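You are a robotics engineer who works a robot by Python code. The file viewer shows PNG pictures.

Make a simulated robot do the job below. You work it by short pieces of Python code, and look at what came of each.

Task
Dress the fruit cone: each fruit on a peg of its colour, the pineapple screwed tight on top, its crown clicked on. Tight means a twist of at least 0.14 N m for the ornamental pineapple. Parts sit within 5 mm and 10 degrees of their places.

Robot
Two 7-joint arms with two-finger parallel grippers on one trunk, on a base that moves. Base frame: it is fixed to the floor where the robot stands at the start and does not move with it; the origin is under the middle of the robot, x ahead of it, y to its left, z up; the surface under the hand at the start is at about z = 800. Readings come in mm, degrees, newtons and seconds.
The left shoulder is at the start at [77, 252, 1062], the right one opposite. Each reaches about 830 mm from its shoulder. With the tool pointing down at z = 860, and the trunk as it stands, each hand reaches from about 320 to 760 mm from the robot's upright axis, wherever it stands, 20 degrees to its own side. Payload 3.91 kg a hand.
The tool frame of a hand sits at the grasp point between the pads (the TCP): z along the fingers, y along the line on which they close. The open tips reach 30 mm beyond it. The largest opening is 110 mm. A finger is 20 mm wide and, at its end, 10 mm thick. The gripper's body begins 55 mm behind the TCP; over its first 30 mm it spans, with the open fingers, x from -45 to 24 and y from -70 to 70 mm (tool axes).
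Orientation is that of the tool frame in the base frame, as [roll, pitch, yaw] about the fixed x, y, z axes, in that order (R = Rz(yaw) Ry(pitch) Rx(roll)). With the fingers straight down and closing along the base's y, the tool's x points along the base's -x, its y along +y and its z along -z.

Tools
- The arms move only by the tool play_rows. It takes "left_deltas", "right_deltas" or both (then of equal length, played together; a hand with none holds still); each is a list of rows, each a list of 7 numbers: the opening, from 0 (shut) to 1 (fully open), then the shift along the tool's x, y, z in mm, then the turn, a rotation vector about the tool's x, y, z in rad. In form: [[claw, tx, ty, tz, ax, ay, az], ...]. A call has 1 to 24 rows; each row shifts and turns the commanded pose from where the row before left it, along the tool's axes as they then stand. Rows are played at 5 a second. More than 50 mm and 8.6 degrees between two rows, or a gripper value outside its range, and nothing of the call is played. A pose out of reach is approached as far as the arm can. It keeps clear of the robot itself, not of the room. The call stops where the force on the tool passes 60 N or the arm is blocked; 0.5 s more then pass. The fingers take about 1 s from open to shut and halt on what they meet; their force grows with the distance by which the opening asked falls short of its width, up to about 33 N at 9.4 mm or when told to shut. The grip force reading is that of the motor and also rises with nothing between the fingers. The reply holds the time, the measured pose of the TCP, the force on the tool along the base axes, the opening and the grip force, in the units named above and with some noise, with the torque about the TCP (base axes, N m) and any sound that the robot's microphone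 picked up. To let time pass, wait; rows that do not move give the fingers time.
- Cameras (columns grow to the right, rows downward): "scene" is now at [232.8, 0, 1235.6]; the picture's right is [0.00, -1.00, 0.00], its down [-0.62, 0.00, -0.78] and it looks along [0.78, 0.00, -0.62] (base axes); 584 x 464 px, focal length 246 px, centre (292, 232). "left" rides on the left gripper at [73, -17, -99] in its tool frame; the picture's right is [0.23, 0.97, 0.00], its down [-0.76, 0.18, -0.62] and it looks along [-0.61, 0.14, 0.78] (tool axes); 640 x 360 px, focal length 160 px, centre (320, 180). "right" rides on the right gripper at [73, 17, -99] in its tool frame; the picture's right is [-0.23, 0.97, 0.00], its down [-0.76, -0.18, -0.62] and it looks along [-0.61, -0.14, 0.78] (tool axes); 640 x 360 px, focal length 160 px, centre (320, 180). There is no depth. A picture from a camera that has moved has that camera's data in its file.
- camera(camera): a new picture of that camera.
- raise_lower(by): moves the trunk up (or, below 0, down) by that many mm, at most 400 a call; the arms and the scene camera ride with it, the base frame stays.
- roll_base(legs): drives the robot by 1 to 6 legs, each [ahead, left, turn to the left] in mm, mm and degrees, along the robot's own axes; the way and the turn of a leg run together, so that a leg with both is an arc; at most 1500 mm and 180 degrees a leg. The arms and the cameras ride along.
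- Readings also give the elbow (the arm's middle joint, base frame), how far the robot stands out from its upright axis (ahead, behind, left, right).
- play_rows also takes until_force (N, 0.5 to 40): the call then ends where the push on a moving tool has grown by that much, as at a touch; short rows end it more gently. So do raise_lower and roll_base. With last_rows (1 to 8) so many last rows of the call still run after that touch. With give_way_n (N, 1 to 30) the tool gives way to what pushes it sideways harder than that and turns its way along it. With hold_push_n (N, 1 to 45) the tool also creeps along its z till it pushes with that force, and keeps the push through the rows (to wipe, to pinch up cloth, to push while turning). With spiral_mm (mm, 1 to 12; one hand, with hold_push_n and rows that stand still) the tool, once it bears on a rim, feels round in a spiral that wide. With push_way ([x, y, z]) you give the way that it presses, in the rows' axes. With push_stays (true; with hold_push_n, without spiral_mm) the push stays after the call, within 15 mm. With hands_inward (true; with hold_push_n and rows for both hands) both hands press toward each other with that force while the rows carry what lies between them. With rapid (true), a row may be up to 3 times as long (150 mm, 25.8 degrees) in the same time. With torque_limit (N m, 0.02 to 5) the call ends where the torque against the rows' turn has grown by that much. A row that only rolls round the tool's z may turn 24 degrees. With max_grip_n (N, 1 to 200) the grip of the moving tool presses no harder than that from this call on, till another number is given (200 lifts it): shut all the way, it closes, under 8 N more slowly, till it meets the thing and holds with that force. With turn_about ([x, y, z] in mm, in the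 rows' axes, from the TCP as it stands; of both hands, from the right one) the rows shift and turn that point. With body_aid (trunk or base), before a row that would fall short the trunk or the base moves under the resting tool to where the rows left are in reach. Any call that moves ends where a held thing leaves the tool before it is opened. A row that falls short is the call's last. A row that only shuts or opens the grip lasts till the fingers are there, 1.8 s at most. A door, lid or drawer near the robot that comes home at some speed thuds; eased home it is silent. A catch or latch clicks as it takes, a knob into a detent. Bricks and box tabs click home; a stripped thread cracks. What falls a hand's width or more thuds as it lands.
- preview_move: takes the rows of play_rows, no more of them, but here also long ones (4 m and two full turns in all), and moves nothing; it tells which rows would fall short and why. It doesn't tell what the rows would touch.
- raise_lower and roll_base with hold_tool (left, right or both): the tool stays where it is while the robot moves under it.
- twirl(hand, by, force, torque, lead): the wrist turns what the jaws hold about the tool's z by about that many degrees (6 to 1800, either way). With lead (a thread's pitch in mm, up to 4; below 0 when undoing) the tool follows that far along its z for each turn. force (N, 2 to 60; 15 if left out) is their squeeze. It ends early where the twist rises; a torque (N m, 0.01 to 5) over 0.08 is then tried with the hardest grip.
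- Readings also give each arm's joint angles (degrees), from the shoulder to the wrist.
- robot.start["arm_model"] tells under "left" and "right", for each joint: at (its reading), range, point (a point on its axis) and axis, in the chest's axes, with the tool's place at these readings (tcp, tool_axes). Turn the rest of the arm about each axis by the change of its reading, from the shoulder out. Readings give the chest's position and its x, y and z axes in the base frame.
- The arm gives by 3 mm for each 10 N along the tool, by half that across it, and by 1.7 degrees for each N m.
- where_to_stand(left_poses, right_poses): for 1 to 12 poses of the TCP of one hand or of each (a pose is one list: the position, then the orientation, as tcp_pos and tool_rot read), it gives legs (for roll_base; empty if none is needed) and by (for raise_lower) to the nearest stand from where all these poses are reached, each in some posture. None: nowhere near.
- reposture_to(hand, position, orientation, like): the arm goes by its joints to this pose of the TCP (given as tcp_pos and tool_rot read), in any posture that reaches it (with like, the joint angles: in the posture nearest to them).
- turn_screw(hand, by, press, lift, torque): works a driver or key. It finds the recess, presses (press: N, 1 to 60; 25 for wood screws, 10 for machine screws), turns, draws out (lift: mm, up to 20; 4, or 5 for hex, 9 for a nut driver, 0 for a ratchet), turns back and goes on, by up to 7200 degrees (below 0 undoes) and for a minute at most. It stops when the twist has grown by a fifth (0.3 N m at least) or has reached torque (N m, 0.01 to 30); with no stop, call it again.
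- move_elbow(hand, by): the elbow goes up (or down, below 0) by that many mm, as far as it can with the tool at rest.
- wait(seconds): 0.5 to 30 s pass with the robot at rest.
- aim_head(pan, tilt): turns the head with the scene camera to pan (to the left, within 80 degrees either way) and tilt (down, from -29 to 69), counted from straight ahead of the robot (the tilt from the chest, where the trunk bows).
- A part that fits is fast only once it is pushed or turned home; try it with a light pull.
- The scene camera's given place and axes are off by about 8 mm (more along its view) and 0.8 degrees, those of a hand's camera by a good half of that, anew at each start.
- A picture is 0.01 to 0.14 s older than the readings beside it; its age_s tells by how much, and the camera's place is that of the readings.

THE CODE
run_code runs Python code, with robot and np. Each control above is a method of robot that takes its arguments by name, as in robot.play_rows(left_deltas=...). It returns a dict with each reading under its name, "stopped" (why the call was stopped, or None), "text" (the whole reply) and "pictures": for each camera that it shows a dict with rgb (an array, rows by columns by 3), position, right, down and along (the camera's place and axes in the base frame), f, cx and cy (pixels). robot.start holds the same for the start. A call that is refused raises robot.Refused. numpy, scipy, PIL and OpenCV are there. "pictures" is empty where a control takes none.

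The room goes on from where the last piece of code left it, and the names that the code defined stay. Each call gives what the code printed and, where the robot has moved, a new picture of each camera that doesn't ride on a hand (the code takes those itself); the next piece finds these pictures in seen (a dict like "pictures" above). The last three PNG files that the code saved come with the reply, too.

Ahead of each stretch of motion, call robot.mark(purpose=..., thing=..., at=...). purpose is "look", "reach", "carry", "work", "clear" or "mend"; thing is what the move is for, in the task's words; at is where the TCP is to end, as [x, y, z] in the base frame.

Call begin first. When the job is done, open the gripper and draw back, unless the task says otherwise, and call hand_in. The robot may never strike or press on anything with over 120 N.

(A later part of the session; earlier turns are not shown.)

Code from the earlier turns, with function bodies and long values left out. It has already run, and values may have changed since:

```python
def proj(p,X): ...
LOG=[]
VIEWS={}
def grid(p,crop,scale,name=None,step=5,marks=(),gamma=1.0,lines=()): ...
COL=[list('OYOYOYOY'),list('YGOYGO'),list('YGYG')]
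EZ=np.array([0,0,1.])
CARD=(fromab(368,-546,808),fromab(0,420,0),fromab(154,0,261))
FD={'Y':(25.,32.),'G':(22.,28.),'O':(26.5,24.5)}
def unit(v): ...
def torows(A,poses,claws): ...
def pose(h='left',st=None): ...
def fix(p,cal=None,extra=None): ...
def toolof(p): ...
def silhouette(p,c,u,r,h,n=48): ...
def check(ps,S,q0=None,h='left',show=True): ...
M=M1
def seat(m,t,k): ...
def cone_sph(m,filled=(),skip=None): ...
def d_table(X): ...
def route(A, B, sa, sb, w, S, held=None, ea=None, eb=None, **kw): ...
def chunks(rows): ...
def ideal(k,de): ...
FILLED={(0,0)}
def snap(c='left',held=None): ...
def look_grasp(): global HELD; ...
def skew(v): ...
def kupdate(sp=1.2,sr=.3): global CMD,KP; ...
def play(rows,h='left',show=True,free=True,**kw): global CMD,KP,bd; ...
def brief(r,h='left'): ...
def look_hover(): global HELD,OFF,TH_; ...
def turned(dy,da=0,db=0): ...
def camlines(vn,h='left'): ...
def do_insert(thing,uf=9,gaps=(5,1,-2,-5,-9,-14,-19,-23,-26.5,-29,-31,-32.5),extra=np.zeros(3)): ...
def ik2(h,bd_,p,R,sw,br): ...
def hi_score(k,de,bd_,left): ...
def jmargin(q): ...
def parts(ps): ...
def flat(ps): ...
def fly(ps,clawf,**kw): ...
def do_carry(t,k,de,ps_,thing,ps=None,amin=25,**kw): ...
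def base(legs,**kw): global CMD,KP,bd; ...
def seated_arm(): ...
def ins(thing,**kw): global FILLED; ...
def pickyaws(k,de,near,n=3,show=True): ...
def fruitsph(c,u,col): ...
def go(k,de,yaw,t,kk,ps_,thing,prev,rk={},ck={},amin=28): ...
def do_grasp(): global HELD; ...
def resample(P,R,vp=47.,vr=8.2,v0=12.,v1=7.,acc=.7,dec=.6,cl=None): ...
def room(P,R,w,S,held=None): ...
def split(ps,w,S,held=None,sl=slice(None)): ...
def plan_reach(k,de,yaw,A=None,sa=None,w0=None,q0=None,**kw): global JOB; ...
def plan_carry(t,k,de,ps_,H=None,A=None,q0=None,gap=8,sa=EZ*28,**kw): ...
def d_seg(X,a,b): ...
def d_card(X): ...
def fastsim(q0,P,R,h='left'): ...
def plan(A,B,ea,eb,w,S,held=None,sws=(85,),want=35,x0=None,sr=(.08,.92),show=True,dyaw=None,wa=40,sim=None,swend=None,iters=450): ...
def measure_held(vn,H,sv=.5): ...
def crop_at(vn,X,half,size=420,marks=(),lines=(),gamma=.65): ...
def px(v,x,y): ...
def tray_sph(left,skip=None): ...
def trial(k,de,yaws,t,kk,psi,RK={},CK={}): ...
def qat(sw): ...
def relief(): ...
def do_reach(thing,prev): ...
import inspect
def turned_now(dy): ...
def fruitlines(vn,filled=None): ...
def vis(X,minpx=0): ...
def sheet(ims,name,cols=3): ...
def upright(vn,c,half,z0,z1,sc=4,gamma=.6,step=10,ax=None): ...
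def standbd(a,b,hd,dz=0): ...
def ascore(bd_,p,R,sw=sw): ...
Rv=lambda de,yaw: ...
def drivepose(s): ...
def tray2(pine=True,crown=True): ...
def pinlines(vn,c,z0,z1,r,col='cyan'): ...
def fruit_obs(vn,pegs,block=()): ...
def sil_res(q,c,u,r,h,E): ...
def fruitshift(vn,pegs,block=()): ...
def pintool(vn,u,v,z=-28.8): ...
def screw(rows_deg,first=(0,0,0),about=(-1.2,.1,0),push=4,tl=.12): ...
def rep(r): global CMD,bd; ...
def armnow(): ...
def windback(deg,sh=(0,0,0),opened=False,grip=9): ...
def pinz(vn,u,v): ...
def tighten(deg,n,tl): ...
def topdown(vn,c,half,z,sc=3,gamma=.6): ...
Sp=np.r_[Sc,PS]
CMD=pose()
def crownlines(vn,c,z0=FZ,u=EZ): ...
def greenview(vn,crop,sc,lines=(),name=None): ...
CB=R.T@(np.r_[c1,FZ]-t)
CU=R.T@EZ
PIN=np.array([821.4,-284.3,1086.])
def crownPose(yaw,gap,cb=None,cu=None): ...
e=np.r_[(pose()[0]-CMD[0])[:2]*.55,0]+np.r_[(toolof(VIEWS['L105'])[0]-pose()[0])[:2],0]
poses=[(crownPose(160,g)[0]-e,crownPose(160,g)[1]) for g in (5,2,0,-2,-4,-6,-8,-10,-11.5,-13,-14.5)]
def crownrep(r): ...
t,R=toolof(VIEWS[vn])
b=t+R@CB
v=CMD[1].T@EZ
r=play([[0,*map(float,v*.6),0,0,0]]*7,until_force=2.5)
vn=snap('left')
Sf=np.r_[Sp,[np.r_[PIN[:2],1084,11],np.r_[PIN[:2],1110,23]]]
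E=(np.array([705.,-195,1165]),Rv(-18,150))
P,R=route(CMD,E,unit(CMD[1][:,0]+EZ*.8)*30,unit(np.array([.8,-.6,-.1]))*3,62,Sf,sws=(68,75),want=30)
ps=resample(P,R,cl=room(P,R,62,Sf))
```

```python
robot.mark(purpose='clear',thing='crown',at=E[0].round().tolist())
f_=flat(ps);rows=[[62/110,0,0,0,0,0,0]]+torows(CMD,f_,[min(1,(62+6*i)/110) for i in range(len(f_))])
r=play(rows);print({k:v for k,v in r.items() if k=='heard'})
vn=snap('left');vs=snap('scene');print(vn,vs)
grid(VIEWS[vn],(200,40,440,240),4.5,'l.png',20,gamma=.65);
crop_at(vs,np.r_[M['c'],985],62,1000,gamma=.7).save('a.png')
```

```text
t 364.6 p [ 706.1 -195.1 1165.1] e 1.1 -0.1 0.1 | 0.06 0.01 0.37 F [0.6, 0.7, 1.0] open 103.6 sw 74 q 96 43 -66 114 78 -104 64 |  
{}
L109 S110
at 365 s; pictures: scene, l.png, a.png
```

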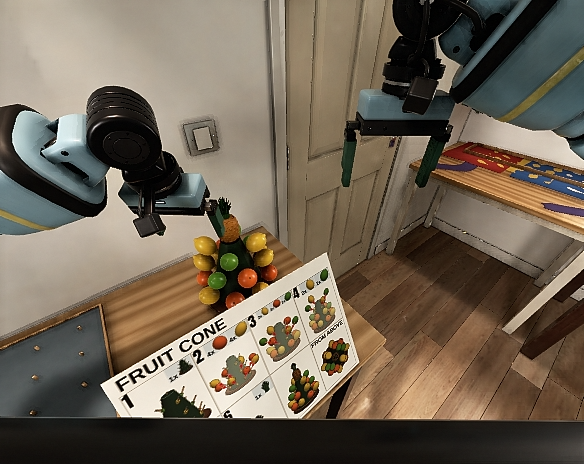

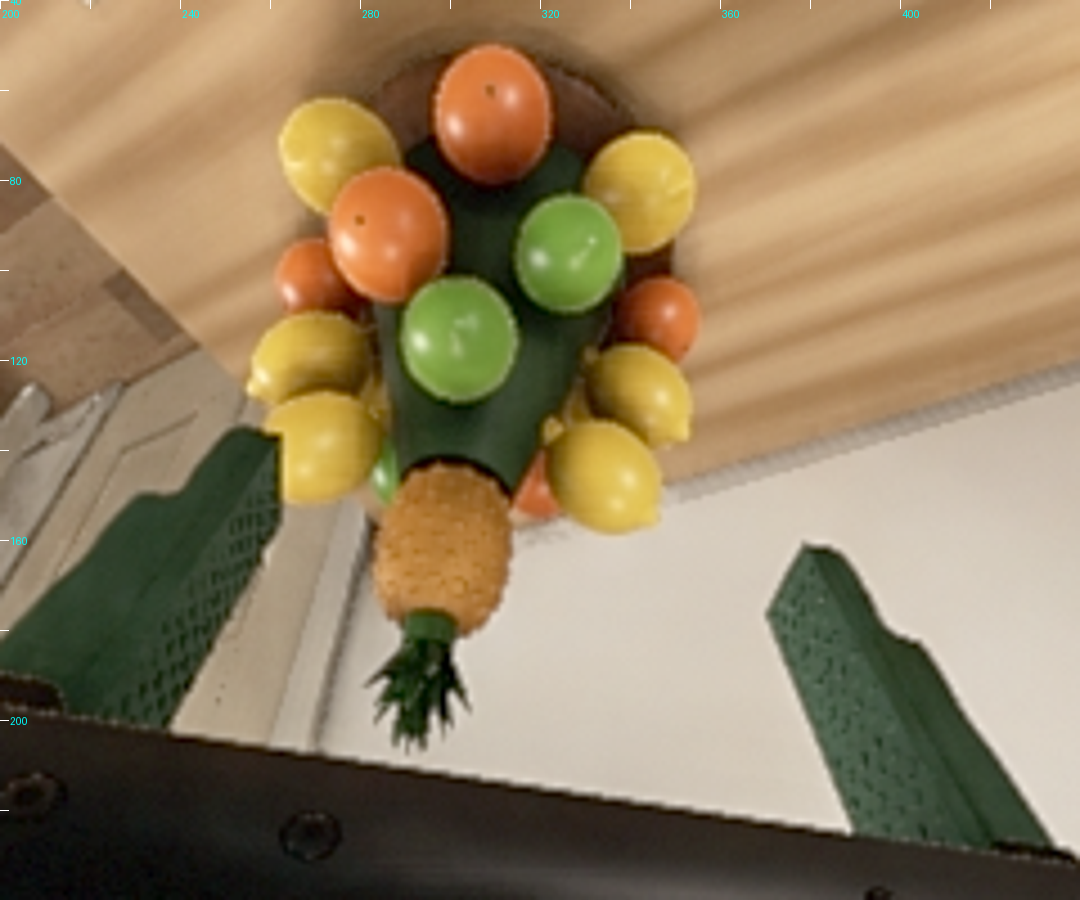

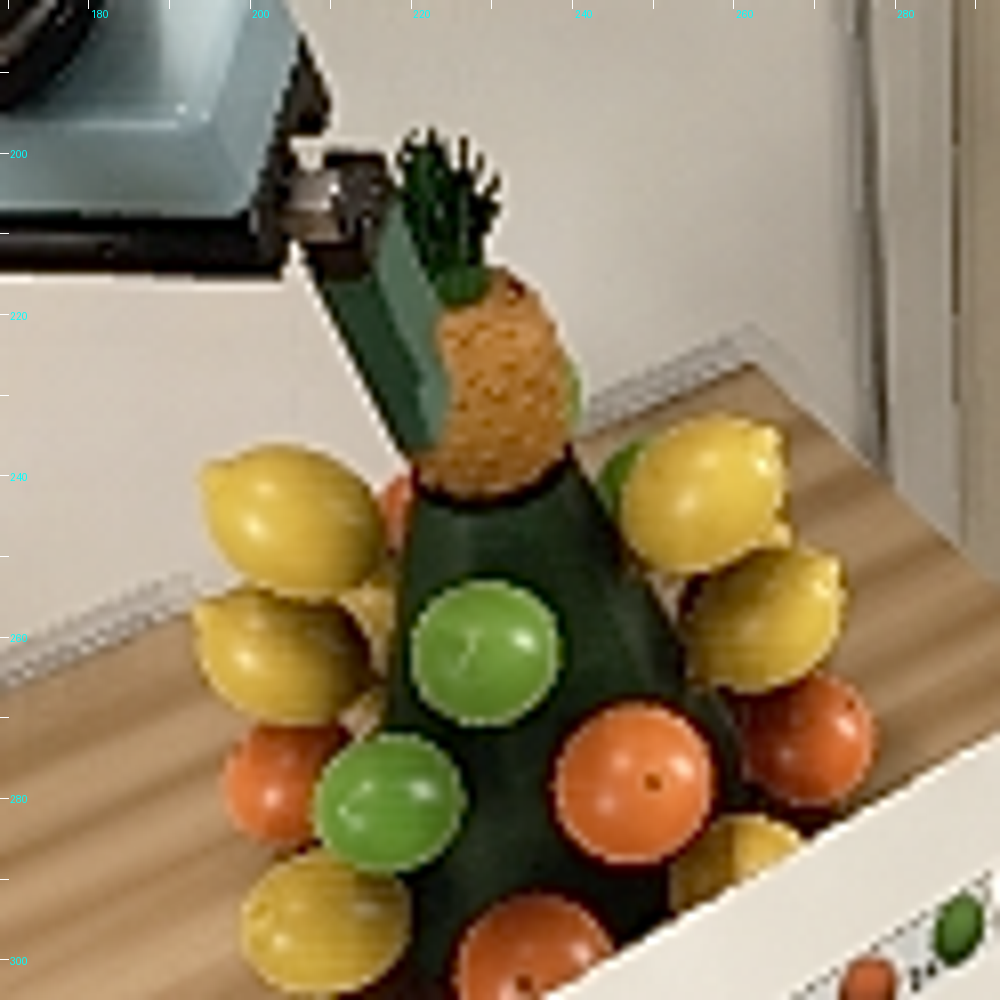

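```python
vr=snap('right');print(vr)
def allsil(vn):
    q=fix(VIEWS[vn]);return [(silhouette(q,*seat(M,t,k),*FD[COL[t][k]]),{'Y':'yellow','O':'red','G':'lime'}[COL[t][k]]) for t,k in sorted(FILLED)]
c=np.r_[M['c'],940]
ims=[]
for v,h in (('L109',70),(vr,60),('L96',110),('L98',110)):
    try: ims.append(crop_at(v,c,h,640,lines=allsil(v),gamma=.65))
    except Exception as e: print(v,e)
sheet(ims,'a.png',2)
grid(VIEWS[vr],(0,0,640,360),2,'r.png',40,gamma=.7);
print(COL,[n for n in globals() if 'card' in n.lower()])
```

```text
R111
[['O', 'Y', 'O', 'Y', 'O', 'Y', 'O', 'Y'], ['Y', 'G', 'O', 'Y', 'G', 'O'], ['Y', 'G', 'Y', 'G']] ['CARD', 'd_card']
at 365 s; pictures: a.png, r.png
```

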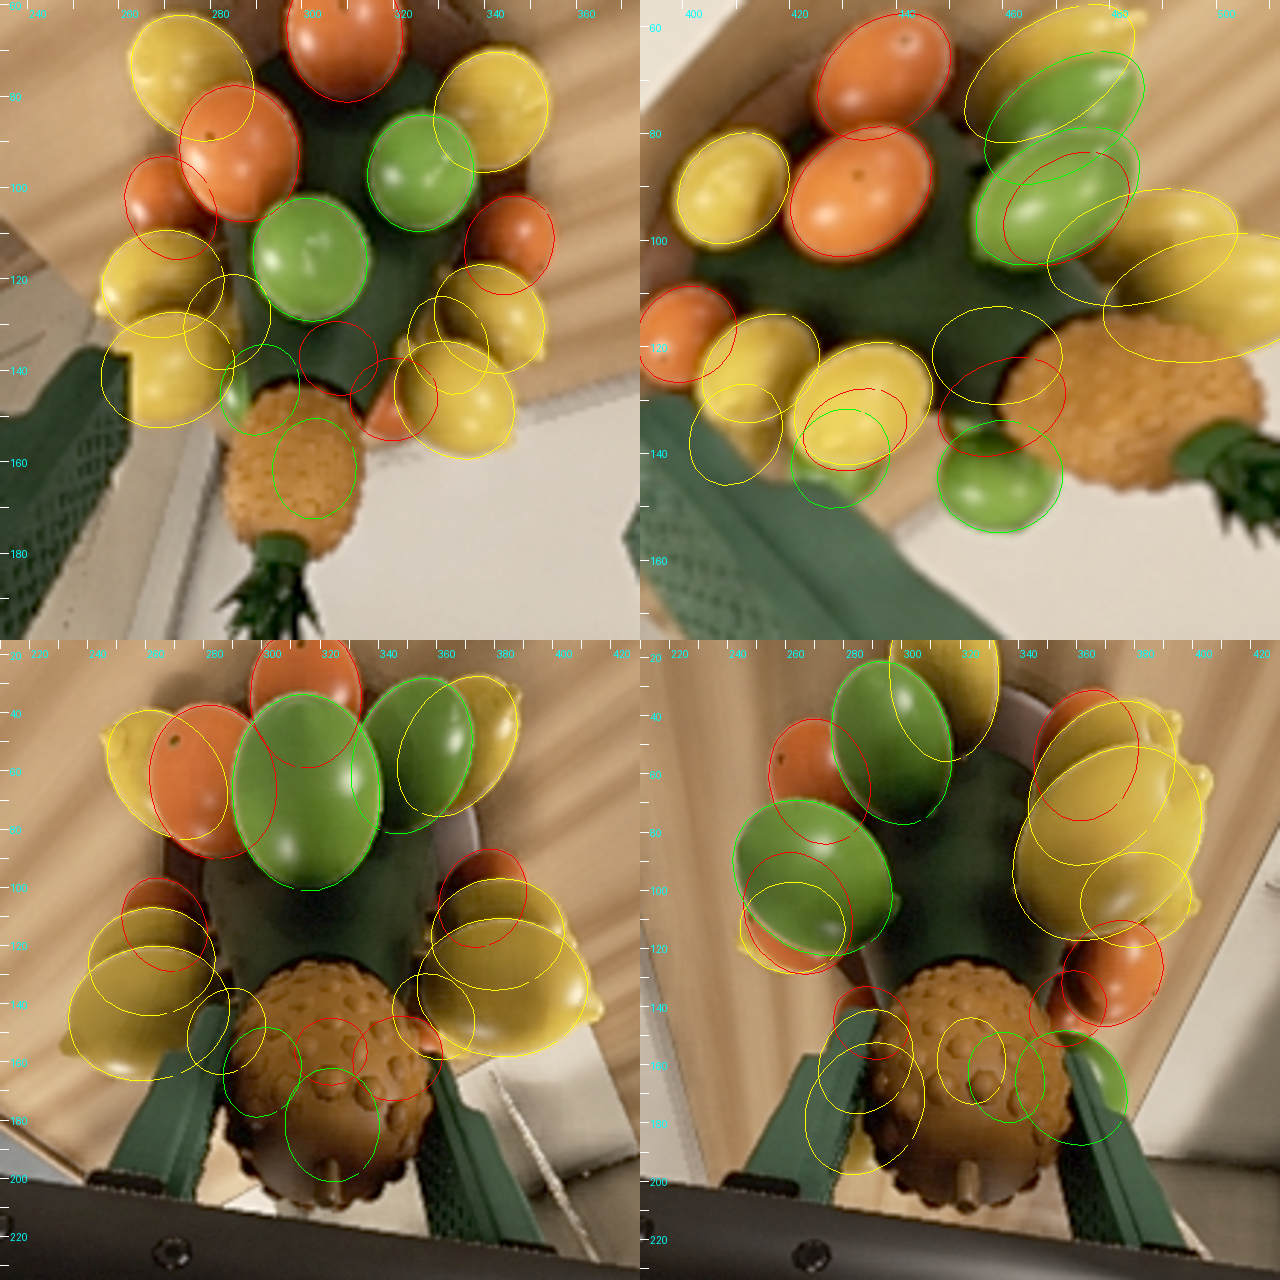

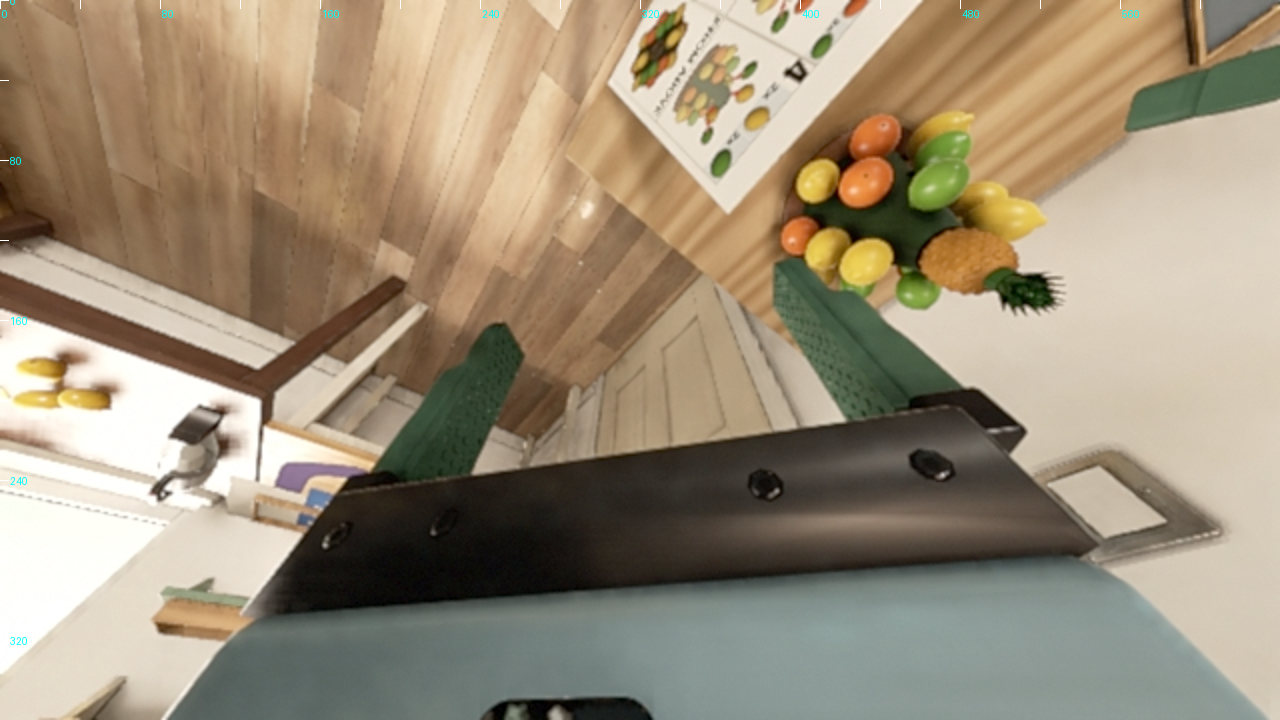

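```python
print(CARD)
q=fix(VIEWS['S110'])
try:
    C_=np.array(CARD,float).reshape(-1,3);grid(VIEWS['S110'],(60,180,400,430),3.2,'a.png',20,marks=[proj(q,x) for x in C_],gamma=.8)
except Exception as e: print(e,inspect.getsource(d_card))
print([(s['time'],s['heard']) for s in LOG if 'heard' in s],max(np.linalg.norm(s['left_contact_force']) for s in LOG))
```

```text
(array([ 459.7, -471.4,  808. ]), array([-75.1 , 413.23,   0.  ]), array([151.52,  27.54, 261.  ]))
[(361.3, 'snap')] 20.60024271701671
at 365 s; pictures: a.png
```

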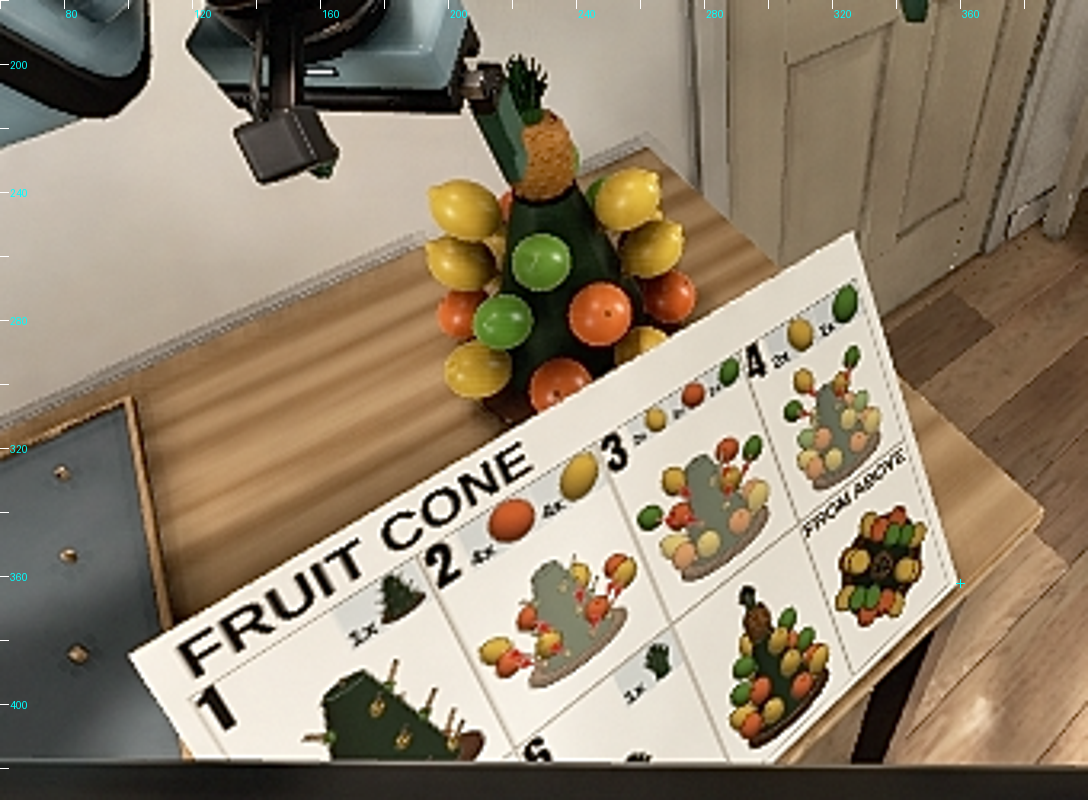

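```python
o_,u_,v_=CARD;print(proj(q,np.array([o_,o_+v_,o_+u_+v_])).round(1),'seen: (359,362) (326,252) (100,384)')
```

```text
[[360.1 362.3]
 [325.9 250.6]
 [ 99.6 382.9]] seen: (359,362) (326,252) (100,384)
at 365 s; pictures: none, as the robot has not moved
```

Request:
hand_in()

```text
Handed in.
```

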